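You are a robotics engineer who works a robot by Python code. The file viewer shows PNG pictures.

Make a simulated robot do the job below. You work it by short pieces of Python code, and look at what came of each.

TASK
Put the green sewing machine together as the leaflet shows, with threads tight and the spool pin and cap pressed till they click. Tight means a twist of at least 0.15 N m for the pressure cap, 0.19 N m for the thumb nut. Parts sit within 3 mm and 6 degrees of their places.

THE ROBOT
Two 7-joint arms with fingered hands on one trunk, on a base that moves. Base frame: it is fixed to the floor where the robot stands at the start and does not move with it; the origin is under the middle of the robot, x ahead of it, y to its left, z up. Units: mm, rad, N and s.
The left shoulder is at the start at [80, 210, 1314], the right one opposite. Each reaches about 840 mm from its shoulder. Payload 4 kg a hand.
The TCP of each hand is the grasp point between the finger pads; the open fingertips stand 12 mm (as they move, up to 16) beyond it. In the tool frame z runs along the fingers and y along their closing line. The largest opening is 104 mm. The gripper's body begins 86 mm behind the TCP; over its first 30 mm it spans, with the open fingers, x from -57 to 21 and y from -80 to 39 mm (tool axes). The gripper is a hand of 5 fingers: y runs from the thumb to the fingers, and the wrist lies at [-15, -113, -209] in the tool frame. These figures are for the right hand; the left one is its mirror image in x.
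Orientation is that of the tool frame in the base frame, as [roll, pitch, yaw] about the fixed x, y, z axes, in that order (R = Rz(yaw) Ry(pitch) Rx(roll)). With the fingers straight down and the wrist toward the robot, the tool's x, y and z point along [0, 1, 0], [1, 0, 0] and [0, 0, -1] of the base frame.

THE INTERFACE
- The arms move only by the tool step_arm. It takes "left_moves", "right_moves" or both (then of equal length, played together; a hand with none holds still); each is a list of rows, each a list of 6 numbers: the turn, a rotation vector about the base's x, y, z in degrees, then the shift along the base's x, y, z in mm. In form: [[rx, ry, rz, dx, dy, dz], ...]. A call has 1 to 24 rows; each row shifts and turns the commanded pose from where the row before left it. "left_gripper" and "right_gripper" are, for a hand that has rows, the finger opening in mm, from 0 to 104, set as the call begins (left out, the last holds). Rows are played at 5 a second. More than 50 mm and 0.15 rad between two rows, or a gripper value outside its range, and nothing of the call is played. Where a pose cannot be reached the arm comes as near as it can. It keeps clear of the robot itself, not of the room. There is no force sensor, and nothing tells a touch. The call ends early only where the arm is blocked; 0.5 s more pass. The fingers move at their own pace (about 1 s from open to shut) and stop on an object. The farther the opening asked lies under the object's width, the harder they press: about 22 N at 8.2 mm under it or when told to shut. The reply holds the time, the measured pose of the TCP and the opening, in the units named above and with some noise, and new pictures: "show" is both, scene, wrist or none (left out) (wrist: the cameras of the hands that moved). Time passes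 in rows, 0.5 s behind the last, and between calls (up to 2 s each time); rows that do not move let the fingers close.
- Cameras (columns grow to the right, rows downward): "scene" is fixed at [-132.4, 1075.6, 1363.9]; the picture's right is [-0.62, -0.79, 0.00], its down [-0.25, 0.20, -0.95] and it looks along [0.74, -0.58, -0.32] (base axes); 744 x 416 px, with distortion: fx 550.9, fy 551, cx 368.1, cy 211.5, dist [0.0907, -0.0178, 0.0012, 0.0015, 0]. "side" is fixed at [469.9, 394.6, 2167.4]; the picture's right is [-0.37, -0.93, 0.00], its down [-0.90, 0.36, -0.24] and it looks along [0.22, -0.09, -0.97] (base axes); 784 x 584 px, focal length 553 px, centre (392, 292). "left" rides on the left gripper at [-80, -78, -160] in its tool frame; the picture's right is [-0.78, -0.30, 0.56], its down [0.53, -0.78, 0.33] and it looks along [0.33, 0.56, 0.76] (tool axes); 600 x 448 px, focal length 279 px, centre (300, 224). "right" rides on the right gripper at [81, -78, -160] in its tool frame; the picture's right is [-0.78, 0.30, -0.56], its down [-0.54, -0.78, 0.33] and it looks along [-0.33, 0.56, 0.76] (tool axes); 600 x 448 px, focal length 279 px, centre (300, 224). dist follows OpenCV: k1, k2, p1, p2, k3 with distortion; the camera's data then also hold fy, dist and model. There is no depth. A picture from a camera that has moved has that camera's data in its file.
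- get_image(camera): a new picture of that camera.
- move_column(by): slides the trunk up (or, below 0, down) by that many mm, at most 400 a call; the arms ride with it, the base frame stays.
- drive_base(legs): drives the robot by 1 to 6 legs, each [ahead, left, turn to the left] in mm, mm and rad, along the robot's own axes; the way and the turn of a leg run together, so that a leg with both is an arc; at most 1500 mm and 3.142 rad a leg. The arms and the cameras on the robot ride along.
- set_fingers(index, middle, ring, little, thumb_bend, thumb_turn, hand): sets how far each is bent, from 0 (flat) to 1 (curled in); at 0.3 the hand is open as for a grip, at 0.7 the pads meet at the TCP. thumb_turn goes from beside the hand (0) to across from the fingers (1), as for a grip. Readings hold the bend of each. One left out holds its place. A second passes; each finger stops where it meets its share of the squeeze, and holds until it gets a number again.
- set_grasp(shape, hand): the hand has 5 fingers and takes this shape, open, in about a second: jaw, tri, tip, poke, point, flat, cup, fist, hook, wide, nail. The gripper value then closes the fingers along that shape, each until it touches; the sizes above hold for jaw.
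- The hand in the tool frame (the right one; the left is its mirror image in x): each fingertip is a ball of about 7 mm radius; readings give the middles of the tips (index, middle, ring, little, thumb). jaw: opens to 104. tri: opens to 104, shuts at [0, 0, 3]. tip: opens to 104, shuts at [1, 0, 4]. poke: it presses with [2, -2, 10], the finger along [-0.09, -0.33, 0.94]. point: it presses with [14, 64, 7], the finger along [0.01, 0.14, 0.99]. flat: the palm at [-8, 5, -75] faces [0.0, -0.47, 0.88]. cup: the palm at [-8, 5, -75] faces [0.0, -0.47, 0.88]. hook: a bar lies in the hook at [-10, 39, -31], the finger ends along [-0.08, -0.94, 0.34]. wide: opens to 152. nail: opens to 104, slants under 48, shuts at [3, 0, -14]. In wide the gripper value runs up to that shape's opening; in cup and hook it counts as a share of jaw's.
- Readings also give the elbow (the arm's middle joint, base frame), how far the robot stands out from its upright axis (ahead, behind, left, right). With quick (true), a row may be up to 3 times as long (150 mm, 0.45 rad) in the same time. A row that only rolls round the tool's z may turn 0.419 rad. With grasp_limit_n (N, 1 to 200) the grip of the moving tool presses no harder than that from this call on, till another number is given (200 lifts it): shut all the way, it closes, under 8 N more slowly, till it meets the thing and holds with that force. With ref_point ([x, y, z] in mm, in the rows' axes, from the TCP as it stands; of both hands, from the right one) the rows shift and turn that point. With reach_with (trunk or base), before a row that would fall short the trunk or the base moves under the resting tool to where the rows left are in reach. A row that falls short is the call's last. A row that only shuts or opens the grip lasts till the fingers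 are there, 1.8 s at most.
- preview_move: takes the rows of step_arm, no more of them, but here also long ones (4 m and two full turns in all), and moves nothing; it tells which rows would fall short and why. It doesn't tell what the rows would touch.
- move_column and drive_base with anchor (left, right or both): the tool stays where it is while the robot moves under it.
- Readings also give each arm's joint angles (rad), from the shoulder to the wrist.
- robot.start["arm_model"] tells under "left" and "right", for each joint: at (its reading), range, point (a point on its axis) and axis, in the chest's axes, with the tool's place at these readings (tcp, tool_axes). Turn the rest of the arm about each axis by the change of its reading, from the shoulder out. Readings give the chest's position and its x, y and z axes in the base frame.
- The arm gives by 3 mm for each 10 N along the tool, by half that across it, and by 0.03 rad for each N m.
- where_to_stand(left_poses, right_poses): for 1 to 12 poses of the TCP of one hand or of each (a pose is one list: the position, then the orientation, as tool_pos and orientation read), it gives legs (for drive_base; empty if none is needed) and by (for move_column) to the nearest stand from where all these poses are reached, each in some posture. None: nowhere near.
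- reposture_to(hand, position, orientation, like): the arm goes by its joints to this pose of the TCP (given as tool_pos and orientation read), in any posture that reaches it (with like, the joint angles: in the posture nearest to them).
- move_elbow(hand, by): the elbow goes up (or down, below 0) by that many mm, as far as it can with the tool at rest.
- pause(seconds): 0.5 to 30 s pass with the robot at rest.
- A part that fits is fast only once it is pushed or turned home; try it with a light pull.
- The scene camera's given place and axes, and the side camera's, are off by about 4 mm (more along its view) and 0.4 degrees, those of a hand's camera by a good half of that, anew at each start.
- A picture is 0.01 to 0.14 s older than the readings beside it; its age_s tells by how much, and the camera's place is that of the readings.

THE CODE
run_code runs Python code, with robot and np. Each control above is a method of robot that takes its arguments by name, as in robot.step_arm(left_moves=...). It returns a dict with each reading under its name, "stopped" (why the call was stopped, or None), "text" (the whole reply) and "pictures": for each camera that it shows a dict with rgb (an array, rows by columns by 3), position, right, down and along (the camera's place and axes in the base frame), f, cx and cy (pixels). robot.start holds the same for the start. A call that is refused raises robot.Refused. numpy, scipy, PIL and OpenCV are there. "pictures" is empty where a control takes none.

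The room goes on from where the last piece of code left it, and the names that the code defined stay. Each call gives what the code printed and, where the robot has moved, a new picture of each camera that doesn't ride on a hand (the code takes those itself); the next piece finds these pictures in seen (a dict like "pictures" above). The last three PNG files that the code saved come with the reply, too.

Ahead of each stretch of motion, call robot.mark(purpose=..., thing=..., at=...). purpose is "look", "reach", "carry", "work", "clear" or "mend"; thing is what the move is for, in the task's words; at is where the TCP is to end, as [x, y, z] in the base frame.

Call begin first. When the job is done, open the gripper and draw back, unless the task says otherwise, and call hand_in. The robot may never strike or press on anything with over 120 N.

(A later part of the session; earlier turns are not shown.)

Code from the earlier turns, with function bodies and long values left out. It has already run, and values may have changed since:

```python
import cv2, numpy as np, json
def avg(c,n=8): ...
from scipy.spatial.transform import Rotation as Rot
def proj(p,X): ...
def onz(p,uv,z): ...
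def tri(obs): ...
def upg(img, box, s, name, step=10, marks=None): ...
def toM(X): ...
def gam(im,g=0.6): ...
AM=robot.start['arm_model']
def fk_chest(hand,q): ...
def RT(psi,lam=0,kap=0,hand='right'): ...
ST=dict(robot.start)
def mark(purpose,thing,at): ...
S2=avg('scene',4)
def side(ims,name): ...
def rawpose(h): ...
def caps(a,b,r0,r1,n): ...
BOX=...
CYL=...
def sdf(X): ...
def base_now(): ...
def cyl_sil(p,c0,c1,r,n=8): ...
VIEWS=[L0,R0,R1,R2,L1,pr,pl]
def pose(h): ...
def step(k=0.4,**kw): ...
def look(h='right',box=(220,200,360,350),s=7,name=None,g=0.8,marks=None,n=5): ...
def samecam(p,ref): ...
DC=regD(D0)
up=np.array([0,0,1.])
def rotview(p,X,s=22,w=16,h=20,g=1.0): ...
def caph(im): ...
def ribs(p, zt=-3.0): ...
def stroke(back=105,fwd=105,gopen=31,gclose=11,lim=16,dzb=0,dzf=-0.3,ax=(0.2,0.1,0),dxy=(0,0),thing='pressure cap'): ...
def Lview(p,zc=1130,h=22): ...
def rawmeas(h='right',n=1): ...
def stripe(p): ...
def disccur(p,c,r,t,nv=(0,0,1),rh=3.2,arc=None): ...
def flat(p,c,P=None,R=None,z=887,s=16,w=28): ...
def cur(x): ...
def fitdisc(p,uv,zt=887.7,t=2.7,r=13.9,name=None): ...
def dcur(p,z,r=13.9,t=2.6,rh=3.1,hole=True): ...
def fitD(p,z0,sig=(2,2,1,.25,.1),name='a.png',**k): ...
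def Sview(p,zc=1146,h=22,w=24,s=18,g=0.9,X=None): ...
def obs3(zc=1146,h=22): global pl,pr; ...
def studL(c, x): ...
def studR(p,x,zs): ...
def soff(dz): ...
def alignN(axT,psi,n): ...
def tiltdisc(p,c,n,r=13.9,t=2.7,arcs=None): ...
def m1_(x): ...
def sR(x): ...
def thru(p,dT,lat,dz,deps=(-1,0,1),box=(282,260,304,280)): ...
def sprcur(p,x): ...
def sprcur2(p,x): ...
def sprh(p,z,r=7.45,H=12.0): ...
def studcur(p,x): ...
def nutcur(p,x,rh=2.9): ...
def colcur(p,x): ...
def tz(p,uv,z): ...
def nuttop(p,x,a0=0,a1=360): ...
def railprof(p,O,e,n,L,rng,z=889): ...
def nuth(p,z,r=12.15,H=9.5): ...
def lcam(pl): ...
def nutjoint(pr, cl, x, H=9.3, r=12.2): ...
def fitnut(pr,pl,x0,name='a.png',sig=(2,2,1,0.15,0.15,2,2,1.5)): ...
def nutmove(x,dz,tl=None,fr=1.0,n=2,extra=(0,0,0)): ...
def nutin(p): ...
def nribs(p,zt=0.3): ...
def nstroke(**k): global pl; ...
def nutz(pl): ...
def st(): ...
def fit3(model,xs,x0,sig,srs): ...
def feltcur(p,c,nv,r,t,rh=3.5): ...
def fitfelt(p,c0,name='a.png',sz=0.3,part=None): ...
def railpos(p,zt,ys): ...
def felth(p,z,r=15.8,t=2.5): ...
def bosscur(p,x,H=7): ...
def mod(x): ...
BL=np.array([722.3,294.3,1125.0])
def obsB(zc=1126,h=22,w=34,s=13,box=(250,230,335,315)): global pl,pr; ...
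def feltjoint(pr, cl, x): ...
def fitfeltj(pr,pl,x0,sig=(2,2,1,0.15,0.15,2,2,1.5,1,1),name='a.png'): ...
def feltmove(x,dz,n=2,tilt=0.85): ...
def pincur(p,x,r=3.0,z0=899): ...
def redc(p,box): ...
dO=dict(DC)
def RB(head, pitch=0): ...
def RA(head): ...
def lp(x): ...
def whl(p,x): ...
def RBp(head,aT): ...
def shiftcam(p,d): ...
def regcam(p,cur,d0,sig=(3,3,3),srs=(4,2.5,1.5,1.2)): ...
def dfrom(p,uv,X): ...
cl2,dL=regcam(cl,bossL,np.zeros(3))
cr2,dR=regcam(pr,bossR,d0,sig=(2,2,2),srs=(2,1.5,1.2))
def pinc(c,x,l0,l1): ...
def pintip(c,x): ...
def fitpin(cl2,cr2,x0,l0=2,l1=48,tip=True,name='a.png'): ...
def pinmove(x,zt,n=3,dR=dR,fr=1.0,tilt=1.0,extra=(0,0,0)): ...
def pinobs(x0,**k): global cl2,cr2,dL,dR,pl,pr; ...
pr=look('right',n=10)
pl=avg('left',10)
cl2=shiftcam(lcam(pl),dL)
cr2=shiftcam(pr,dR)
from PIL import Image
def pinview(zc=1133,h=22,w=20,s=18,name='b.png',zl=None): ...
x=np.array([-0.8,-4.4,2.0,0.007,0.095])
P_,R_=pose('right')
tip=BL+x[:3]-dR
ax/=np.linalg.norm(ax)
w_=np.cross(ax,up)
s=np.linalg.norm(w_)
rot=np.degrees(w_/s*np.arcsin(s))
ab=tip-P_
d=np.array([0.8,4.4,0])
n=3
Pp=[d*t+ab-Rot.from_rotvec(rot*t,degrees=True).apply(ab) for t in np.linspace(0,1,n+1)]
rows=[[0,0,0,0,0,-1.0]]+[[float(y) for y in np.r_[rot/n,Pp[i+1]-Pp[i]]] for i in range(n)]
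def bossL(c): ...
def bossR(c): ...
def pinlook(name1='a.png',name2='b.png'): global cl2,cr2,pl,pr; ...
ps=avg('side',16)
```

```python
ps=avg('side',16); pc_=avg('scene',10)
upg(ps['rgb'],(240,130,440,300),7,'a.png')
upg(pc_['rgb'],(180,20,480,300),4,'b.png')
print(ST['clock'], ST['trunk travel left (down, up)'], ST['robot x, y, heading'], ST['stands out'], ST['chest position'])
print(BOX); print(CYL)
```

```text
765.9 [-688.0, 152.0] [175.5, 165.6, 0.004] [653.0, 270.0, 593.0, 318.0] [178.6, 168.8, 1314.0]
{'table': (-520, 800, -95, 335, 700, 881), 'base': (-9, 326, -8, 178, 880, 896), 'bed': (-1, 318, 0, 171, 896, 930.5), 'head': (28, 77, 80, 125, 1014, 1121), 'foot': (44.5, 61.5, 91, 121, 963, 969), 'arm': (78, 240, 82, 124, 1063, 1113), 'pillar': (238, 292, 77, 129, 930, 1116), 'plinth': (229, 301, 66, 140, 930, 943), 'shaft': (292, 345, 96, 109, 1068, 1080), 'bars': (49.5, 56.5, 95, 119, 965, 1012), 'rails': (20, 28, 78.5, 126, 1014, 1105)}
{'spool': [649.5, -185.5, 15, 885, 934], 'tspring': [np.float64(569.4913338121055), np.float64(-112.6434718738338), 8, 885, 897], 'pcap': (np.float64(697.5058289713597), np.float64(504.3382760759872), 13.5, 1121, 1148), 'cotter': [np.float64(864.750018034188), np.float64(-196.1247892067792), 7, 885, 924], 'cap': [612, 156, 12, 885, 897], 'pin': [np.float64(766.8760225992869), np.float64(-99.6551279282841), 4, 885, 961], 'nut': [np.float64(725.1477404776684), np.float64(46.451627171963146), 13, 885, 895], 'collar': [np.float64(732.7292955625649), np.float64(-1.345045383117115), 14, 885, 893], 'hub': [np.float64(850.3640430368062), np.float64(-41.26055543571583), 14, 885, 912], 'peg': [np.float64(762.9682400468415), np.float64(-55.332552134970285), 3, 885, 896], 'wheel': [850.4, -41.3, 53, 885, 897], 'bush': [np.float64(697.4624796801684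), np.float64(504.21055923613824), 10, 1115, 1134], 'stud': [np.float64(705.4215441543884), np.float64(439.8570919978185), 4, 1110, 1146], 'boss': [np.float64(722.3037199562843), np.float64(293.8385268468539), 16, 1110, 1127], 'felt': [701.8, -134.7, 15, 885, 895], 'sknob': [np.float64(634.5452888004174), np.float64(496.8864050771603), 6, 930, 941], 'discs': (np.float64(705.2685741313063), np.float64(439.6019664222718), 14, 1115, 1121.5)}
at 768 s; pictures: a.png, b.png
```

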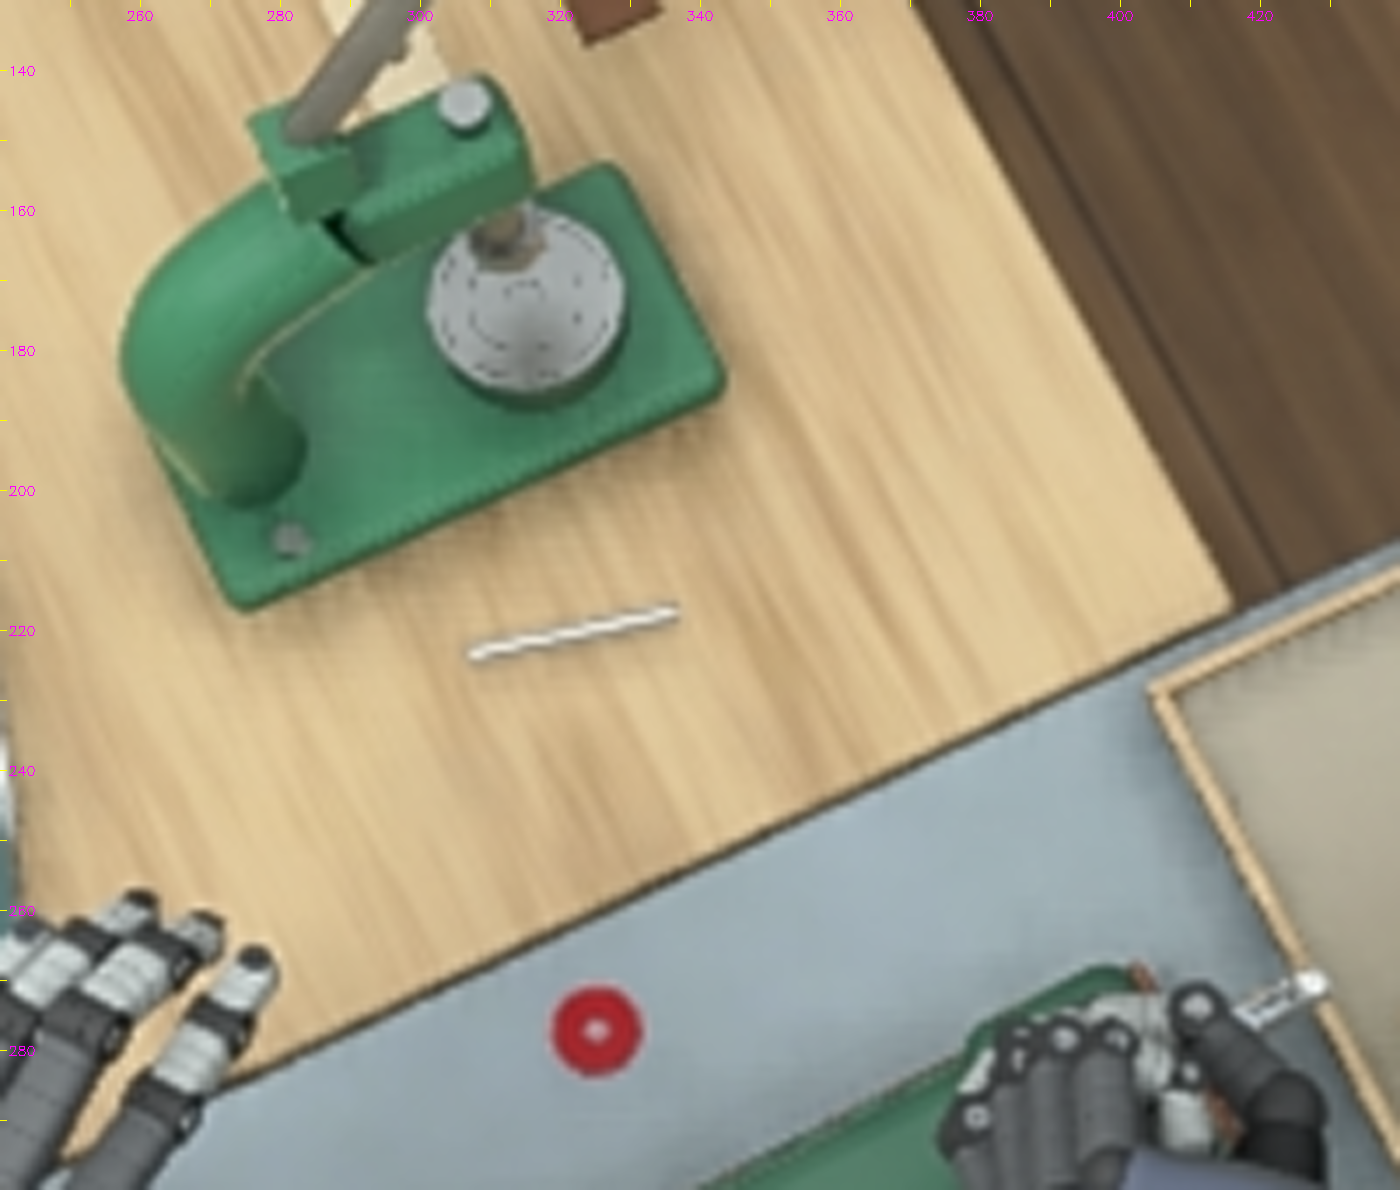

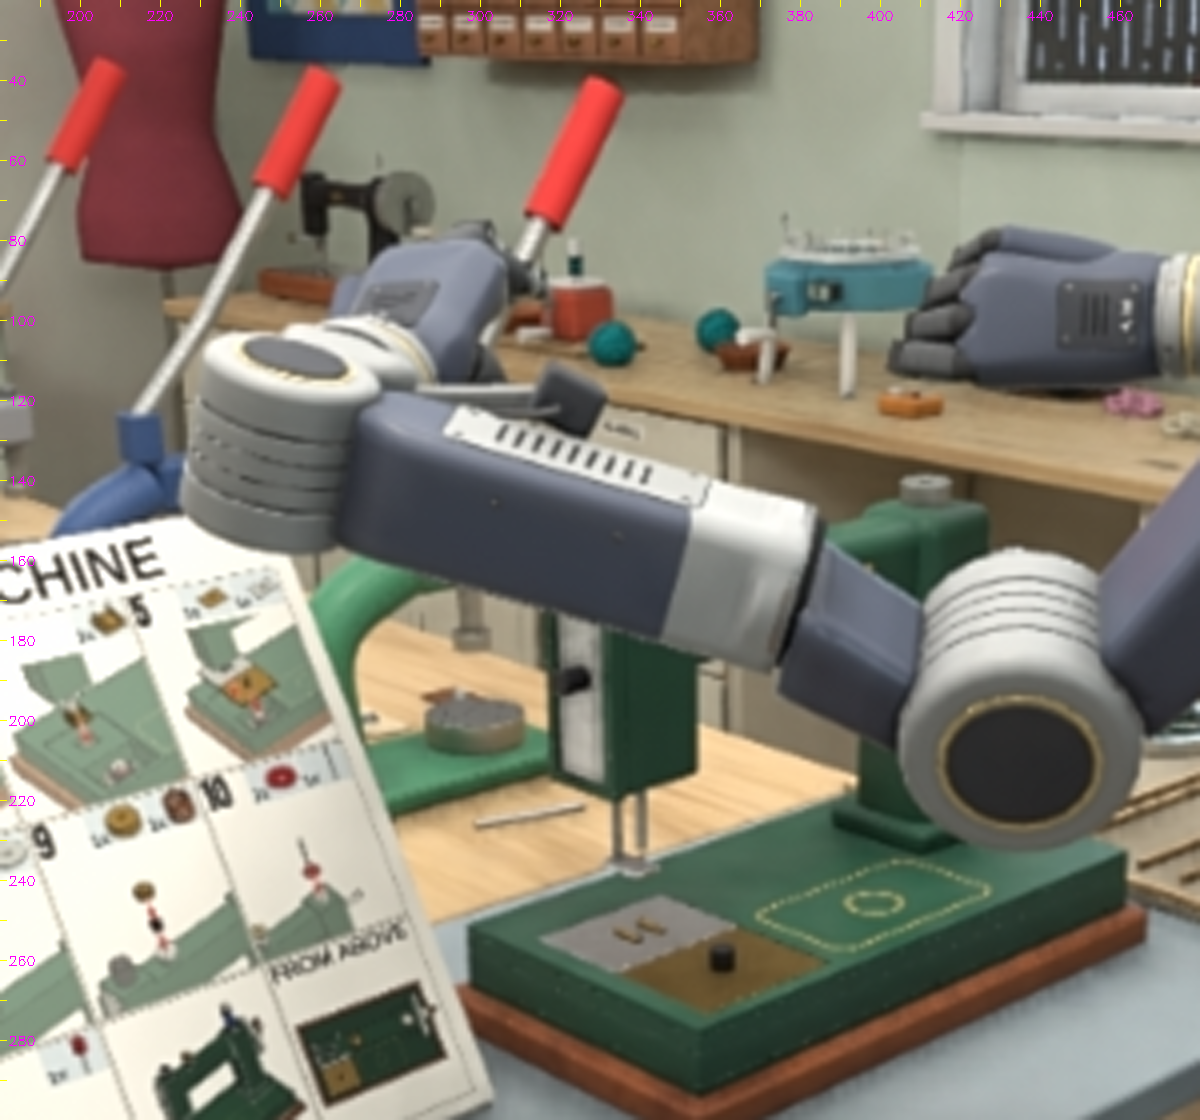

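```python
psO=samecam(ps,dO); psO['f']=dO['f']
print({k:S2[k] for k in ('position','right','along')},{k:pc_[k] for k in ('position','right','along')})
pcS=samecam(pc_,S2)
for cams in ((ps,pc_),(psO,pcS)):
    for a,b in [((306.9,223.4),(298.6,226.2)),((336.9,217.0),(326.2,221.5))]:
        print(tri([(cams[0],a),(cams[1],b)]))
for uv in [(325.2,277.2),(306.9,223.4),(336.9,217.0),(275,217),(343.7,186),(416,216.5),(272,285)]:
    print(uv,onz(psO,uv,882).round(1),np.round(toM(onz(psO,uv,882)),1))
print(np.linalg.norm(onz(psO,(306.9,223.4),882)-onz(psO,(336.9,217.0),882)))
im=upg(pc_['rgb'],(260,170,400,270),10,'b.png')
```

```text
{'position': array([-132.4, 1075.6, 1363.9]), 'right': array([-0.617, -0.787,  0.   ]), 'along': array([ 0.745, -0.584, -0.322])} {'position': array([-132.4, 1075.6, 1363.9]), 'right': array([-0.617, -0.787,  0.   ]), 'along': array([ 0.745, -0.584, -0.322])}
(array([998.268, 410.276, 883.039]), [[-0.2, -0.1], [0.1, 0.1]])
(array([986.636, 335.366, 882.299]), [[0.0, -0.0], [-0.1, 0.0]])
(array([994.188, 415.561, 886.031]), [[0.9, 0.3], [-0.9, -0.2]])
(array([982.781, 341.023, 885.207]), [[1.1, 0.4], [-1.1, -0.2]])
(325.2, 277.2) [852.  421.9 882. ] [153.1 248.1 882. ]
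(306.9, 223.4) [997.3 417.3 882. ] [174.6 391.9 882. ]
(336.9, 217.0) [985.9 343.  882. ] [247.1 371.9 882. ]
(275, 217) [1041.9  485.   882. ] [112.7 444.2 882. ]
(343.7, 186) [1057.   298.9  882. ] [299.3 437.3 882. ]
(416, 216.5) [915.7 161.2 882. ] [419.4 280.7 882. ]
(272, 285) [880.5 546.9 882. ] [ 32.2 291.1 882. ]
75.22970413465325
at 768 s; pictures: b.png
```

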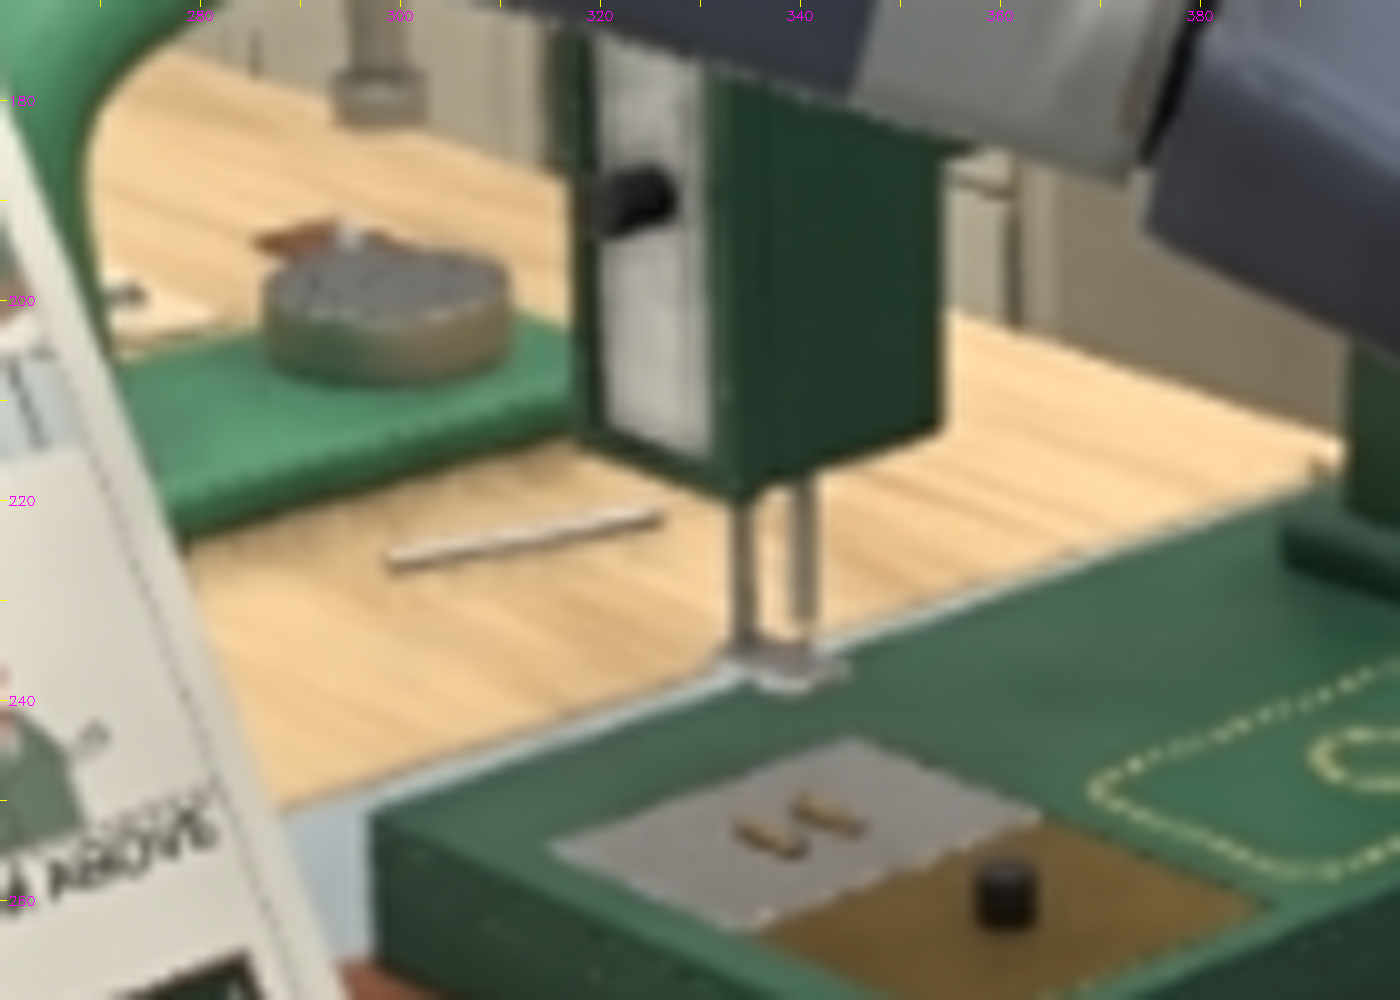

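```python
upg(gam(ps['rgb'],0.7),(360,340,660,584),4,'a.png')
for v in VIEWS[-40:]:
    if 'tips' in v: print(np.round(v['tool'][0],0),np.array(v['tips'])[[0,4]].tolist())
```

```text
[ 704.  437. 1144.] [[8.9, 15.4, 4.3], [0.0, -16.6, 1.5]]
[ 704.  437. 1146.] [[9.1, 22.1, 4.0], [0.4, -21.6, 3.7]]
[ 704.  437. 1146.] [[9.0, 16.0, 3.7], [-0.8, -15.7, 3.2]]
[ 703.  437. 1146.] [[10.3, 14.5, 3.0], [0.3, -16.9, 2.5]]
[ 704.  436. 1146.] [[8.9, 21.5, 4.0], [0.6, -22.4, 3.0]]
[ 704.  436. 1146.] [[8.8, 17.1, 3.9], [0.2, -14.7, 1.8]]
[ 704.  437. 1146.] [[9.7, 15.7, 3.3], [-2.3, -16.6, 3.3]]
[ 704.  436. 1145.] [[9.4, 21.7, 4.3], [-0.1, -23.2, 3.2]]
[ 704.  438. 1146.] [[8.0, 16.0, 4.5], [0.1, -16.8, 2.8]]
[ 704.  438. 1146.] [[9.1, 14.0, 3.6], [-4.7, -16.1, 1.5]]
[ 704.  438. 1146.] [[10.5, 14.6, 4.2], [-3.1, -16.1, 1.5]]
[ 704.  438. 1146.] [[10.5, 14.6, 4.2], [-3.8, -15.9, 2.0]]
[ 704.  438. 1146.] [[8.1, 10.4, 2.9], [13.9, 4.3, -4.2]]
[ 708.  440. 1170.] [[8.9, 10.8, 3.5], [-0.1, -11.5, 2.1]]
[ 701. -141.  912.] [[1.3, 28.0, -14.1], [0.7, -27.8, -15.0]]
[ 700. -138.  883.] [[1.3, 28.0, -14.1], [0.7, -27.8, -15.0]]
[ 700. -138.  883.] [[3.1, 18.5, -14.8], [1.9, -24.4, -15.5]]
[ 699. -139.  901.] [[2.1, 18.1, -13.1], [2.1, -22.8, -14.9]]
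[ 699. -139.  901.] [[3.0, 17.9, -14.3], [0.9, -23.4, -13.5]]
[ 725.  289. 1131.] [[2.9, 17.1, -14.3], [1.6, -24.6, -13.9]]
[ 725.  290. 1125.] [[2.9, 17.1, -14.3], [1.6, -24.6, -13.9]]
[ 725.  290. 1123.] [[2.9, 17.1, -14.3], [1.6, -24.6, -13.9]]
[ 725.  291. 1159.] [[0.9, 29.2, -13.1], [0.3, -29.9, -14.5]]
[ 763. -102.  985.] [[8.0, 16.5, 3.4], [-0.6, -16.3, 2.5]]
[ 762. -103.  952.] [[7.9, 11.4, 4.5], [-0.6, -13.2, 3.0]]
[ 761. -102.  952.] [[9.1, 1.3, 4.3], [-0.3, -4.9, 3.7]]
[ 761. -102.  968.] [[9.2, 1.0, 3.4], [0.7, -2.7, 2.1]]
[ 761. -102.  968.] [[7.4, -1.2, 3.0], [-0.4, -3.8, 3.1]]
[ 829. -127.  913.] [[3.3, 13.9, -14.2], [2.1, -15.2, -14.6]]
[ 827. -128.  883.] [[3.1, 14.7, -14.8], [1.7, -16.6, -15.8]]
[ 827. -128.  881.] [[4.1, 6.0, -14.4], [2.9, -10.6, -14.7]]
[ 827. -128.  879.] [[4.1, 6.0, -14.4], [2.9, -10.6, -14.7]]
[ 826. -128.  896.] [[4.1, 6.0, -14.4], [2.9, -10.6, -14.7]]
[ 826. -128.  896.] [[4.1, 6.0, -14.4], [2.9, -10.6, -14.7]]
[ 729.  297. 1206.] [[4.1, 6.0, -14.4], [2.9, -10.6, -14.7]]
[ 728.  294. 1199.] [[4.1, 6.0, -14.4], [2.9, -10.6, -14.7]]
[ 729.  295. 1188.] [[3.7, 5.8, -13.2], [0.5, -9.7, -16.2]]
[ 728.  296. 1190.] [[3.1, 4.8, -12.0], [0.5, -9.7, -16.2]]
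[ 728.  296. 1190.] [[3.1, 4.8, -12.0], [0.5, -9.7, -16.2]]
[ 729.  295. 1190.] [[4.5, 2.9, -13.7], [2.3, -8.2, -15.9]]
at 768 s; pictures: a.png
```

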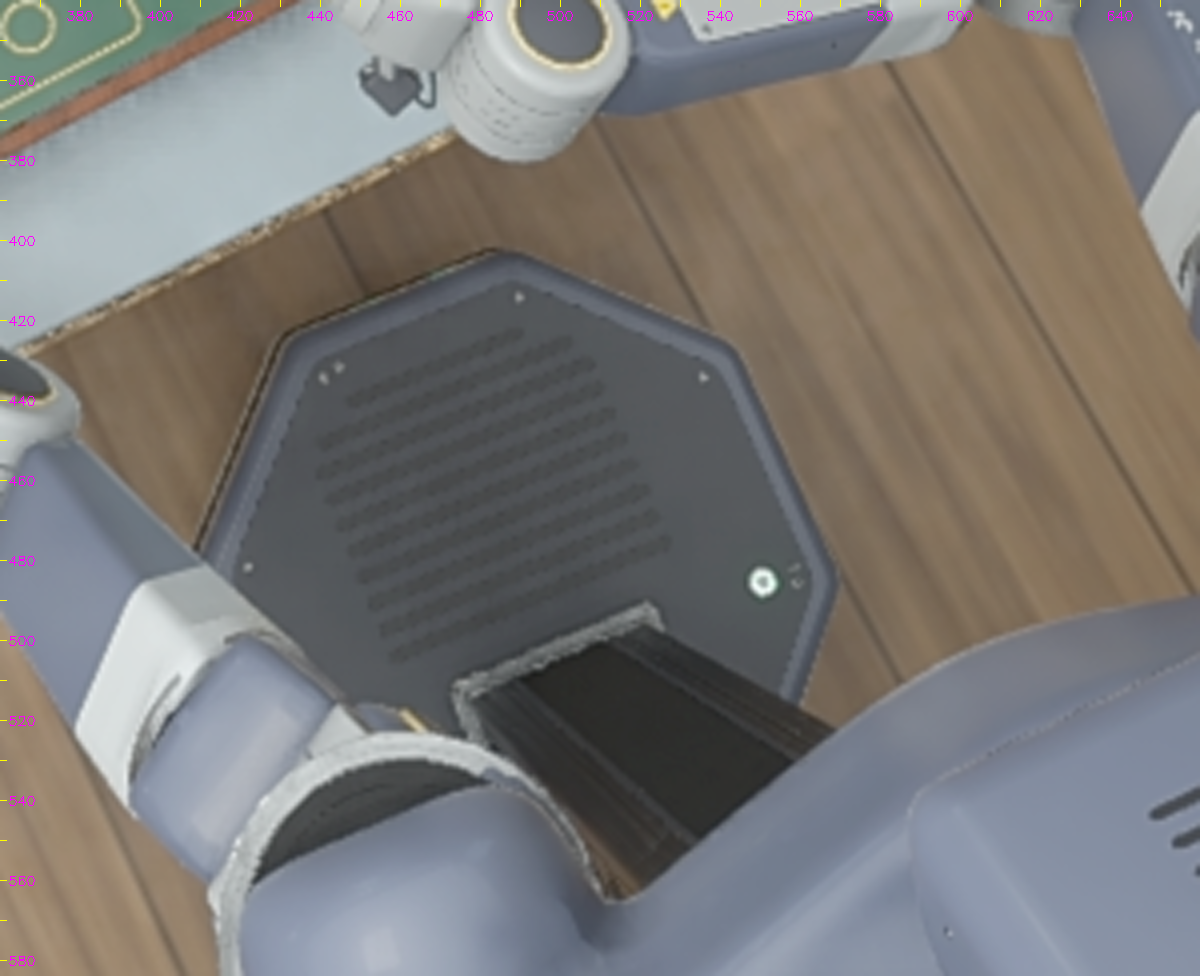

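```python
for z in (100,200,280):
    print(z,[ (onz(psO,uv,z)[:2]-[175.5,165.6]).round(0).tolist() for uv in [(484,402),(431,423),(409,478),(544,425),(570,484)]])
for uv in [(473,372),(368,428),(130,544),(642,289),(560,152),(106,468)]:
    print(uv,np.round(toM(onz(psO,uv,881))))
upg(pc_['rgb'],(250,230,744,416),3,'b.png')
upg(ps['rgb'],(0,0,784,584),2,'a.png',step=50)
```

```text
100 [[251.0, -107.0], [252.0, 102.0], [105.0, 247.0], [96.0, -276.0], [-122.0, -276.0]]
200 [[253.0, -91.0], [254.0, 108.0], [114.0, 246.0], [106.0, -252.0], [-101.0, -251.0]]
280 [[255.0, -78.0], [256.0, 113.0], [122.0, 245.0], [114.0, -232.0], [-85.0, -232.0]]
(473, 372) [ 352. -115.  881.]
(368, 428) [  81. -112.  881.]
(130, 544) [-484.  -85.  881.]
(642, 289) [ 806. -135.  881.]
(560, 152) [825. 261. 881.]
(106, 468) [-472.   86.  881.]
at 768 s; pictures: b.png, a.png
```

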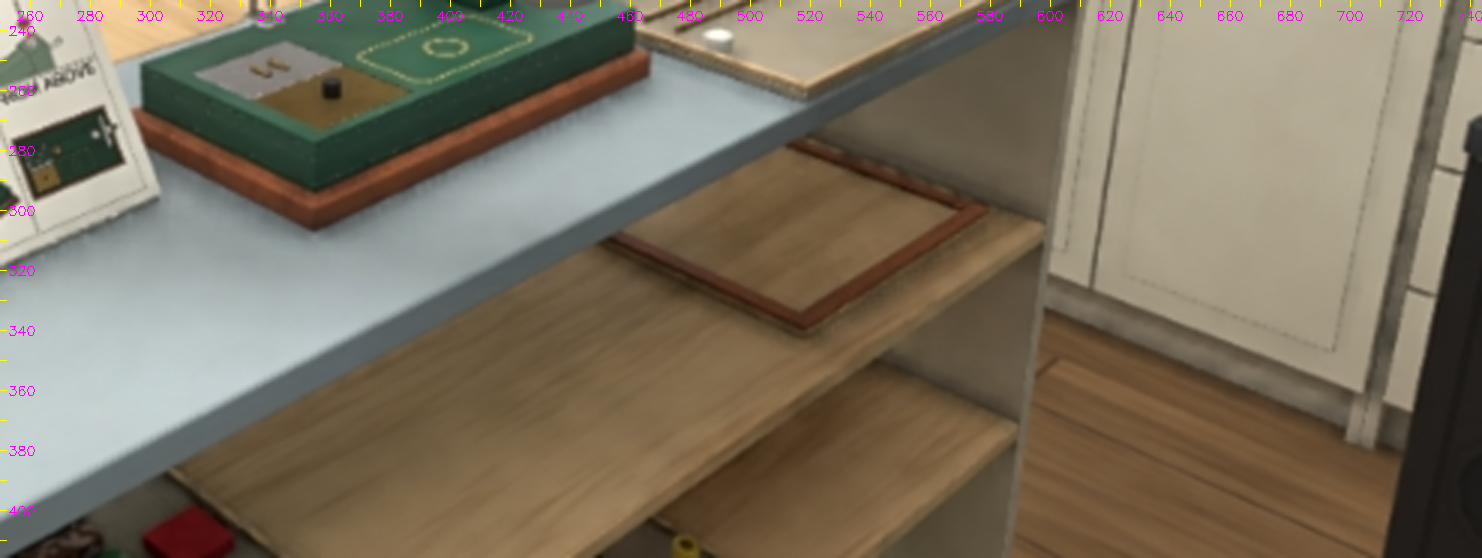

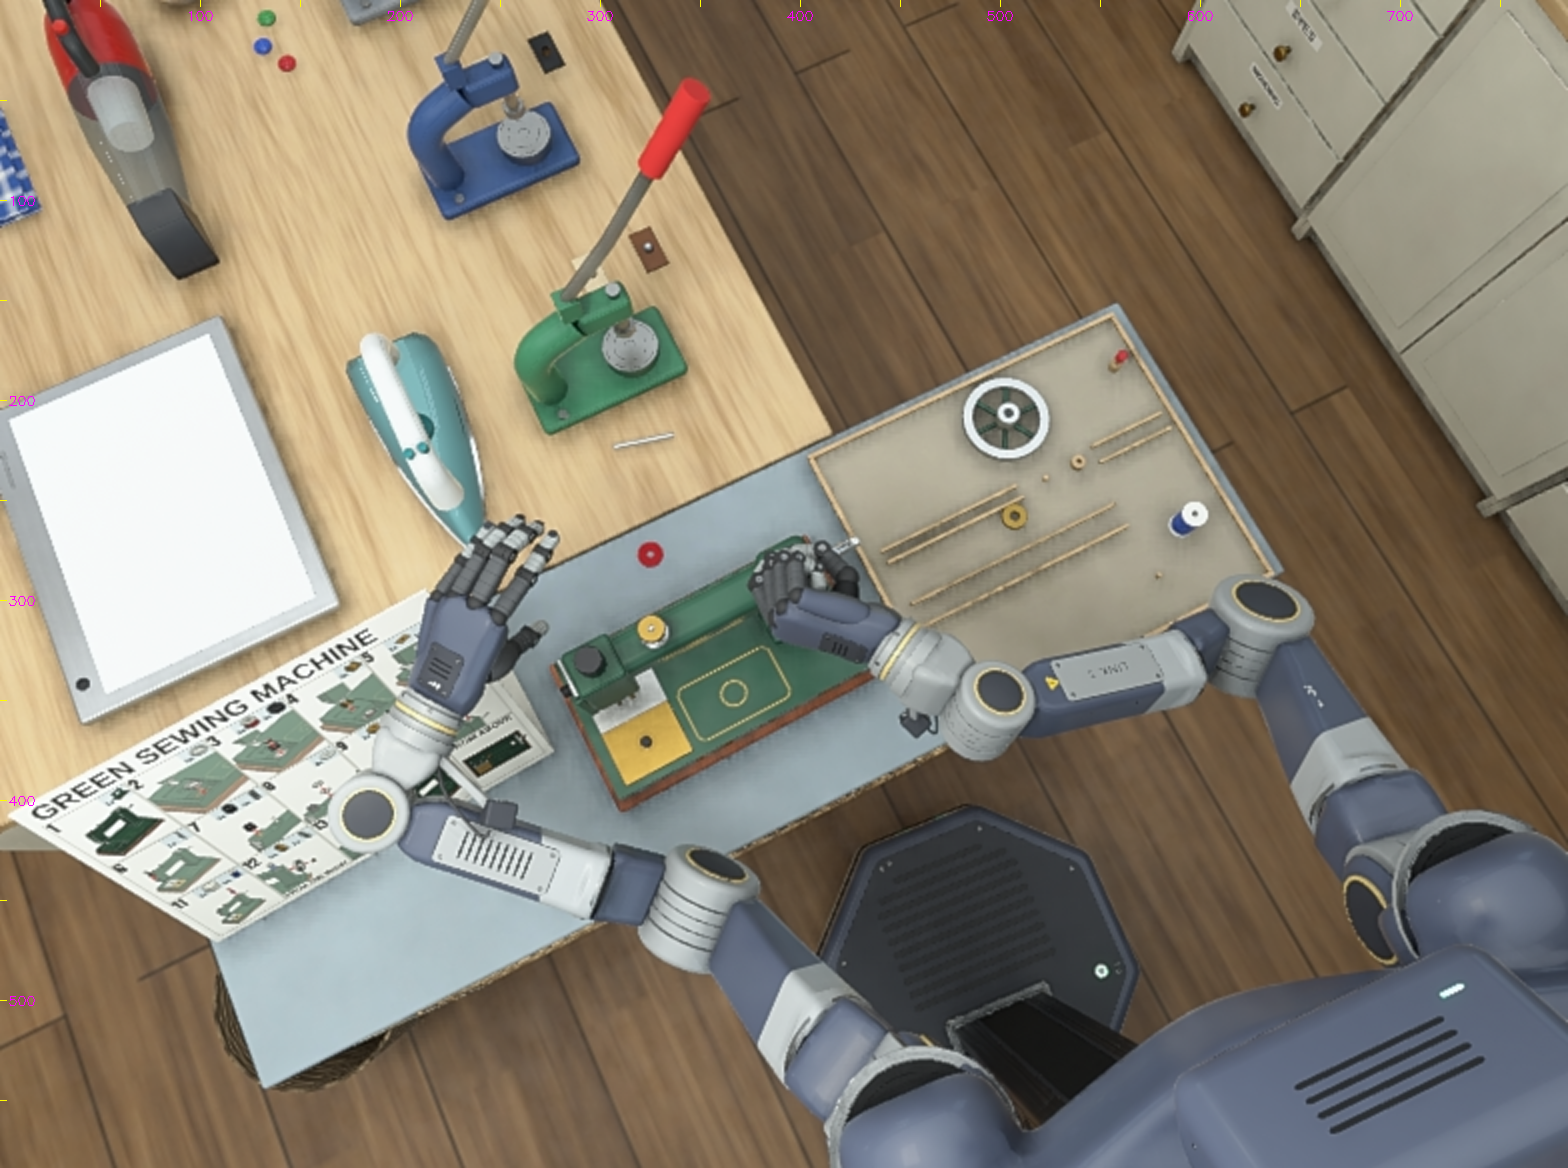

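```python
print(toM(np.array([175.5,165.6,0])))
BOX['table']=(-520,810,-115,290,700,881); BOX['table2']=(-900,425,285,1500,700,881)
BOX['pressbase']=(110,302,436,545,881,898); BOX['press']=(120,275,462,520,898,1085); BOX['iron']=(-75,60,290,570,881,1010)
for k in ('tspring','pin','nut','felt'): CYL.pop(k,None)
CYL['nut']=(705.3,439.6,13,1110,1146); CYL['holder']=(767,-100,8,885,900); CYL['boss']=(722.3,294.3,14,1110,1126)
def ikq(hand,P,Rm,base,q0,fix=None,iters=40):
    Rb=Rot.from_euler('z',base[2]).as_matrix(); c=np.array([base[0],base[1],base[3]])+Rb@[4.5,0,0]
    Pc=Rb.T@(P-c); Rc=Rb.T@Rm; q=np.array(q0,float); rg=np.array(AM[hand]['range']); w=np.ones(7)
    if fix is not None: q[2]=fix; w[2]=0
    for it in range(iters):
        p,Rq,pts,ax=fk_chest(hand,q); e=np.r_[(Pc-p)/300,Rot.from_matrix(Rc@Rq.T).as_rotvec()]
        if np.linalg.norm(e)<3e-4: break
        J=np.vstack([np.cross(ax,p-pts).T/300,ax.T])*w
        dq=w*(J.T@np.linalg.solve(J@J.T+1e-3*np.eye(6),e)); n=np.abs(dq).max(); dq*=min(1,0.3/max(n,1e-9)); q=np.clip(q+dq,rg[:,0],rg[:,1])
    return q,np.linalg.norm(e),pts@Rb.T+c,ax@Rb.T
def armsph(pts,ax):
    # wrist housing (joint 6 and 7), forearm, elbow, upper arm
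    return {'j7':np.array([np.r_[pts[6],48]]),'j6':np.array(caps(pts[5]-22*ax[5],pts[5]+22*ax[5],46,46,3)),'fore':np.array(caps(pts[5],pts[3],44,48,9)),'elbow':np.array([np.r_[pts[3],62]]),'upper':np.array(caps(pts[3],pts[1],50,60,5))}
def armclear(pts,ax):
    best=(1e9,'','')
    for k,v in armsph(pts,ax).items():
        for ob,d in sdf(v[:,:3]).items():
            m=(d-v[:,3]).min()
            if m<best[0]: best=(round(m),k,ob)
    return best
b=base_now()
for h in ('right','left'):
    q,e,pts,ax=ikq(h,*rawpose(h),b,ST[h+'_joint angles']); print(h,np.round(q,2),pts.round(0),ST[h+'_elbow']); print((pts-rawpose(h)[0])@rawpose(h)[1]); print(ax[4:]@rawpose(h)[1])
    if h=='right':
        allp=np.vstack([v for v in armsph(pts,ax).values()])
    else: allp=np.vstack([allp]+[v for v in armsph(pts,ax).values()])
im=ps['rgb'].copy(); im=cv2.resize(im,None,fx=2,fy=2)
for s in allp:
    u=proj(psO,s[:3])[0]; dd=(s[:3]-psO['position'])@psO['along']; cv2.circle(im,(int(u[0]*2),int(u[1]*2)),int(2*553*s[3]/dd),(255,0,255),1)
Image.fromarray(im[400:,500:]).save('a.png')
```

```text
[ 328.035 -453.802    0.   ]
right [ 0.11  0.93 -1.32  1.72 -0.31 -0.93 -0.14] [[ 257.  -44. 1384.]
 [ 257.  -44. 1314.]
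 [ 329.  -52. 1261.]
 [ 491.  -89. 1131.]
 [ 487.    1. 1170.]
 [ 514.  194. 1229.]
 [ 573.  231. 1225.]] [490.1, -91.4, 1131.5]
[[-160.237 -346.225 -477.124]
 [ -93.077 -358.78  -461.896]
 [ -57.383 -368.442 -379.765]
 [  27.064 -410.647 -191.143]
 [   8.401 -316.15  -209.516]
 [ -14.954 -113.463 -209.219]
 [ -15.014  -71.361 -153.293]]
[[-0.114  0.993  0.001]
 [-0.99  -0.114  0.086]
 [ 0.     0.602  0.799]]
left [ 0.55  0.9   0.37  0.98  1.37 -1.71 -1.19] [[ 255.  376. 1384.]
 [ 255.  376. 1314.]
 [ 315.  413. 1258.]
 [ 449.  486. 1113.]
 [ 502.  557. 1157.]
 [ 629.  707. 1210.]
 [ 674.  654. 1214.]] [449.8, 482.8, 1109.8]
[[-500.184   -5.411 -266.696]
 [-492.766  -63.129 -227.791]
 [-417.575  -97.384 -192.018]
 [-253.244 -187.574  -95.345]
 [-172.686 -155.735 -141.341]
 [  14.94  -113.527 -209.241]
 [  14.937  -71.391 -153.341]]
[[-0.92  -0.207  0.333]
 [-0.37   0.742 -0.559]
 [ 0.    -0.602 -0.799]]
at 768 s; pictures: a.png
```

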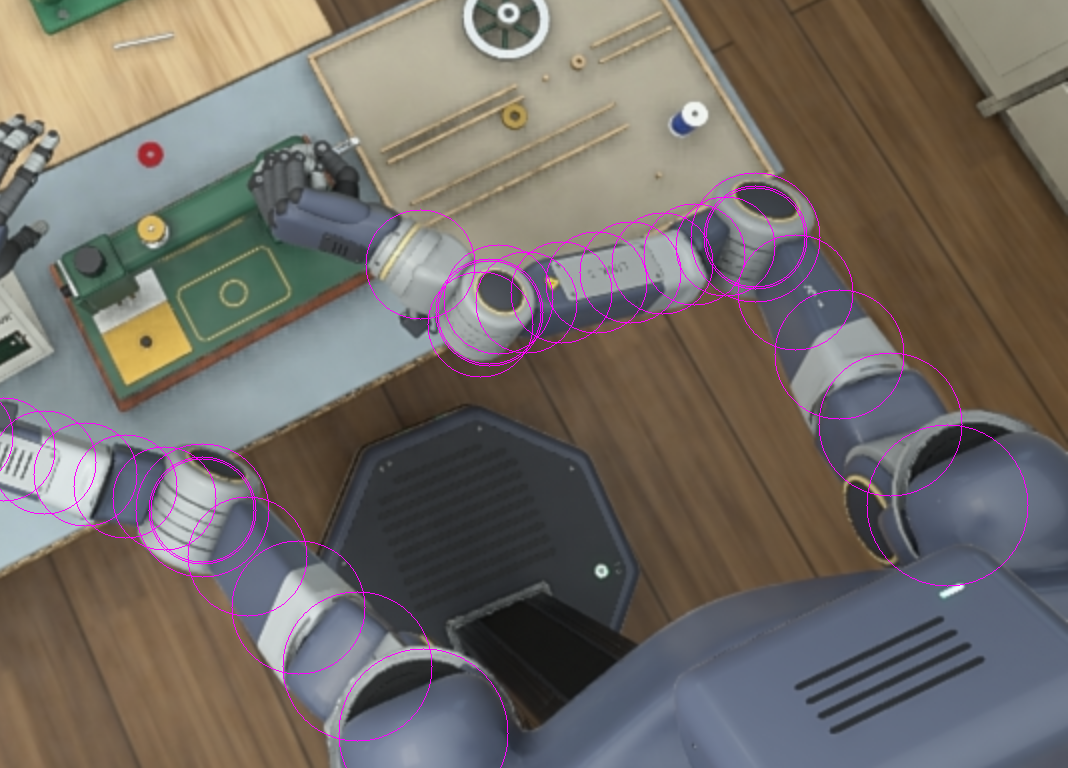

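```python
import time,itertools
PIN=np.array([991.6,380.2,884]); PL_=np.array([997.3,417.3,884]); PR_=np.array([985.9,343.0,884]); upin=(PL_-PR_)/np.linalg.norm(PL_-PR_); psiP=np.degrees(np.arctan2(-upin[0],upin[1])); print(psiP)
FELT=np.array([852.0,421.9,882.5])
def xmax(y,d=292):
    # largest base x at this y
    for x in np.arange(300,0,-2.):
        a,b_,_=toM(np.array([x,y,0]))
        if (-105-0.039*a)-b_>=d: return x
def evalstand(h,P,R,base,q3s,seed):
    out=[]
    q=seed
    for f in q3s:
        q1,e,pts,ax=ikq(h,P,R,base,q,f,60)
        if e>3e-3: q1,e,pts,ax=ikq(h,P,R,base,seed,f,60)
        if e<3e-3:
            q=q1; out.append((f,armclear(pts,ax),q1,pts[3]))
    return out
t=time.time()
res=[]
for h,grasp,sg in (('right',PR_+14*upin,1),('left',PL_-14*upin,-1)):
    R=RT(psiP,0,0,h); P=grasp+np.array([0,0,-4])
    for th in (20,35,50,65):
        for ysh in (180,280,380,480):
            thr=np.radians(th*sg); off=Rot.from_euler('z',thr).apply([80,-210*sg,0]); y=ysh-off[1]; x=xmax(y)
            for z in (1314,1400):
                W=P+R@[-15*sg,-113,-209]; S=np.array([x,y,z])+off; D=np.linalg.norm(W-S)
                if D>598: continue
                o=evalstand(h,P,R,(x,y,thr,z),np.array([0,-0.5,-1.0,-1.5,-2.0])*sg,np.array([-thr*sg*0.8*sg,1.0,0,0.8,0,-1.5*1,0]))
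                print(h,th,(x,round(y)),z,'D',round(D),[(f,c[0],c[2]) for f,c,q,el in o])
print(time.time()-t)
```

```text
, (np.float64(-2.0), 19, 'pillar')]
right 50 (np.float64(212.0), 254) 1400 D 575 [(np.float64(0.0), -39, 'boss'), (np.float64(-0.5), -32, 'boss'), (np.float64(-1.0), -18, 'pillar'), (np.float64(-1.5), 2, 'pillar'), (np.float64(-2.0), 25, 'pillar')]
right 50 (np.float64(204.0), 354) 1314 D 516 [(np.float64(0.0), -57, 'arm'), (np.float64(-0.5), -59, 'pillar'), (np.float64(-1.0), -51, 'pillar'), (np.float64(-1.5), -33, 'pillar'), (np.float64(-2.0), 10, 'pillar')]
right 50 (np.float64(204.0), 354) 1400 D 559 [(np.float64(0.0), -38, 'arm'), (np.float64(-0.5), -38, 'pillar'), (np.float64(-1.0), -34, 'boss'), (np.float64(-1.5), -9, 'boss'), (np.float64(-2.0), 20, 'boss')]
right 50 (np.float64(196.0), 454) 1314 D 518 [(np.float64(0.0), -56, 'arm'), (np.float64(-0.5), -58, 'arm'), (np.float64(-1.0), -54, 'pillar'), (np.float64(-1.5), -39, 'boss'), (np.float64(-2.0), -1, 'boss')]
right 50 (np.float64(196.0), 454) 1400 D 560 [(np.float64(0.0), -38, 'arm'), (np.float64(-0.5), -34, 'arm'), (np.float64(-1.0), -27, 'pillar'), (np.float64(-1.5), -14, 'boss'), (np.float64(-2.0), 14, 'boss')]
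right 50 (np.float64(188.0), 554) 1314 D 538 [(np.float64(0.0), -52, 'arm'), (np.float64(-0.5), -55, 'arm'), (np.float64(-1.0), -56, 'arm'), (np.float64(-1.5), -32, 'pillar'), (np.float64(-2.0), -2, 'boss')]
right 50 (np.float64(188.0), 554) 1400 D 579 [(np.float64(0.0), -26, 'arm'), (np.float64(-0.5), -23, 'arm'), (np.float64(-1.0), -14, 'arm'), (np.float64(-1.5), 1, 'arm'), (np.float64(-2.0), 17, 'pillar')]
right 65 (np.float64(216.0), 196) 1314 D 521 [(np.float64(0.0), -57, 'pillar'), (np.float64(-0.5), -48, 'pillar'), (np.float64(-1.0), -29, 'shaft'), (np.float64(-1.5), -4, 'pillar'), (np.float64(-2.0), 26, 'pillar')]
right 65 (np.float64(216.0), 196) 1400 D 563 [(np.float64(0.0), -42, 'boss'), (np.float64(-0.5), -36, 'pillar'), (np.float64(-1.0), -23, 'pillar'), (np.float64(-1.5), 2, 'pillar'), (np.float64(-2.0), 29, 'pillar')]
right 65 (np.float64(208.0), 296) 1314 D 502 [(np.float64(0.0), -54, 'arm'), (np.float64(-0.5), -58, 'pillar'), (np.float64(-1.0), -50, 'pillar'), (np.float64(-1.5), -30, 'pillar'), (np.float64(-2.0), 13, 'pillar')]
right 65 (np.float64(208.0), 296) 1400 D 546 [(np.float64(0.0), -44, 'arm'), (np.float64(-0.5), -44, 'pillar'), (np.float64(-1.0), -37, 'boss'), (np.float64(-1.5), -11, 'pillar'), (np.float64(-2.0), 24, 'boss')]
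right 65 (np.float64(200.0), 396) 1314 D 503 [(np.float64(0.0), -55, 'arm'), (np.float64(-0.5), -57, 'arm'), (np.float64(-1.0), -55, 'pillar'), (np.float64(-1.5), -43, 'pillar'), (np.float64(-2.0), 1, 'boss')]
right 65 (np.float64(200.0), 396) 1400 D 547 [(np.float64(0.0), -43, 'arm'), (np.float64(-0.5), -40, 'arm'), (np.float64(-1.0), -33, 'pillar'), (np.float64(-1.5), -19, 'boss'), (np.float64(-2.0), 14, 'boss')]
right 65 (np.float64(192.0), 496) 1314 D 524 [(np.float64(0.0), -53, 'arm'), (np.float64(-0.5), -55, 'arm'), (np.float64(-1.0), -58, 'arm'), (np.float64(-2.0), -3, 'boss')]
right 65 (np.float64(192.0), 496) 1400 D 567 [(np.float64(0.0), -34, 'arm'), (np.float64(-0.5), -31, 'arm'), (np.float64(-1.0), -21, 'arm'), (np.float64(-1.5), -3, 'arm'), (np.float64(-2.0), 15, 'pillar')]
left 20 (np.float64(224.0), 110) 1314 D 583 [(np.float64(-0.0), -43, 'arm'), (np.float64(0.5), -39, 'arm'), (np.float64(1.0), -26, 'arm'), (np.float64(1.5), -6, 'arm'), (np.float64(2.0), 13, 'arm')]
left 20 (np.float64(216.0), 210) 1314 D 572 [(np.float64(-0.0), -54, 'arm'), (np.float64(0.5), -49, 'arm'), (np.float64(1.0), -34, 'arm'), (np.float64(1.5), -12, 'arm'), (np.float64(2.0), 12, 'arm')]
left 20 (np.float64(208.0), 310) 1314 D 578 [(np.float64(-0.0), -48, 'arm'), (np.float64(0.5), -47, 'discs'), (np.float64(1.0), -31, 'arm'), (np.float64(1.5), -17, 'nut'), (np.float64(2.0), -3, 'nut')]
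left 35 (np.float64(228.0), 54) 1314 D 582 [(np.float64(-0.0), -44, 'arm'), (np.float64(0.5), -40, 'arm'), (np.float64(1.0), -31, 'boss'), (np.float64(1.5), -9, 'boss'), (np.float64(2.0), 15, 'boss')]
left 35 (np.float64(220.0), 154) 1314 D 552 [(np.float64(-0.0), -63, 'arm'), (np.float64(0.5), -63, 'arm'), (np.float64(1.0), -45, 'arm'), (np.float64(1.5), -18, 'boss'), (np.float64(2.0), 20, 'boss')]
left 35 (np.float64(220.0), 154) 1400 D 593 [(np.float64(-0.0), -8, 'arm'), (np.float64(0.5), -4, 'arm'), (np.float64(1.0), 6, 'arm'), (np.float64(1.5), 18, 'arm'), (np.float64(2.0), 31, 'arm')]
left 35 (np.float64(212.0), 254) 1314 D 540 [(np.float64(-0.0), -59, 'arm'), (np.float64(0.5), -62, 'arm'), (np.float64(1.0), -52, 'arm'), (np.float64(1.5), -20, 'arm'), (np.float64(2.0), 20, 'arm')]
left 35 (np.float64(212.0), 254) 1400 D 581 [(np.float64(-0.0), -35, 'nut'), (np.float64(0.5), -17, 'arm'), (np.float64(1.0), -6, 'arm'), (np.float64(1.5), 11, 'arm'), (np.float64(2.0), 31, 'arm')]
left 35 (np.float64(204.0), 354) 1314 D 546 [(np.float64(-0.0), -63, 'arm'), (np.float64(0.5), -60, 'arm'), (np.float64(1.0), -49, 'arm'), (np.float64(1.5), -20, 'arm'), (np.float64(2.0), 13, 'arm')]
left 35 (np.float64(204.0), 354) 1400 D 587 [(np.float64(-0.0), -42, 'nut'), (np.float64(0.5), -38, 'nut'), (np.float64(1.0), -25, 'nut'), (np.float64(1.5), -5, 'nut'), (np.float64(2.0), 13, 'nut')]
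left 50 (np.float64(224.0), 106) 1314 D 564 [(np.float64(-0.0), -60, 'arm'), (np.float64(0.5), -55, 'pillar'), (np.float64(1.0), -42, 'boss'), (np.float64(1.5), -7, 'boss'), (np.float64(2.0), 25, 'boss')]
left 50 (np.float64(216.0), 206) 1314 D 533 [(np.float64(-0.0), -64, 'arm'), (np.float64(0.5), -62, 'arm'), (np.float64(1.0), -56, 'pillar'), (np.float64(1.5), -25, 'boss'), (np.float64(2.0), 25, 'boss')]
left 50 (np.float64(216.0), 206) 1400 D 575 [(np.float64(-0.0), -22, 'arm'), (np.float64(0.5), -16, 'arm'), (np.float64(1.0), -4, 'arm'), (np.float64(1.5), 15, 'pillar'), (np.float64(2.0), 40, 'arm')]
left 50 (np.float64(208.0), 306) 1314 D 520 [(np.float64(-0.0), -58, 'arm'), (np.float64(0.5), -63, 'arm'), (np.float64(1.0), -62, 'arm'), (np.float64(1.5), -31, 'boss'), (np.float64(2.0), 21, 'boss')]
left 50 (np.float64(208.0), 306) 1400 D 563 [(np.float64(-0.0), -33, 'nut'), (np.float64(0.5), -27, 'arm'), (np.float64(1.0), -14, 'arm'), (np.float64(1.5), 8, 'arm'), (np.float64(2.0), 36, 'arm')]
left 50 (np.float64(200.0), 406) 1314 D 526 [(np.float64(-0.0), -60, 'arm'), (np.float64(0.5), -60, 'arm'), (np.float64(1.0), -59, 'arm'), (np.float64(1.5), -25, 'arm'), (np.float64(2.0), 16, 'arm')]
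left 50 (np.float64(200.0), 406) 1400 D 568 [(np.float64(-0.0), -47, 'nut'), (np.float64(0.5), -48, 'nut'), (np.float64(1.0), -24, 'nut'), (np.float64(1.5), 2, 'nut'), (np.float64(2.0), 26, 'nut')]
left 65 (np.float64(218.0), 164) 1314 D 559 [(np.float64(-0.0), -60, 'arm'), (np.float64(0.5), -59, 'pillar'), (np.float64(1.0), -39, 'pillar'), (np.float64(1.5), -5, 'pillar'), (np.float64(2.0), 28, 'boss')]
left 65 (np.float64(210.0), 264) 1314 D 528 [(np.float64(-0.0), -62, 'arm'), (np.float64(0.5), -62, 'arm'), (np.float64(1.0), -59, 'pillar'), (np.float64(1.5), -25, 'boss'), (np.float64(2.0), 27, 'boss')]
left 65 (np.float64(210.0), 264) 1400 D 570 [(np.float64(-0.0), -25, 'arm'), (np.float64(0.5), -19, 'arm'), (np.float64(1.0), -7, 'arm'), (np.float64(1.5), 13, 'boss'), (np.float64(2.0), 41, 'pillar')]
left 65 (np.float64(202.0), 364) 1314 D 515 [(np.float64(-0.0), -55, 'arm'), (np.float64(0.5), -61, 'arm'), (np.float64(1.0), -63, 'arm'), (np.float64(1.5), -34, 'boss'), (np.float64(2.0), 21, 'boss')]
left 65 (np.float64(202.0), 364) 1400 D 558 [(np.float64(-0.0), -33, 'nut'), (np.float64(0.5), -29, 'arm'), (np.float64(1.0), -16, 'arm'), (np.float64(1.5), 7, 'arm'), (np.float64(2.0), 37, 'arm')]
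left 65 (np.float64(196.0), 464) 1314 D 519 [(np.float64(-0.0), -57, 'arm'), (np.float64(0.5), -60, 'arm'), (np.float64(1.0), -61, 'arm'), (np.float64(1.5), -27, 'arm'), (np.float64(2.0), 16, 'arm')]
left 65 (np.float64(196.0), 464) 1400 D 562 [(np.float64(-0.0), -46, 'nut'), (np.float64(0.5), -47, 'nut'), (np.float64(1.0), -23, 'nut'), (np.float64(1.5), 3, 'arm'), (np.float64(2.0), 29, 'nut')]
1.534470558166504
at 768 s; pictures: none, as the robot has not moved
```

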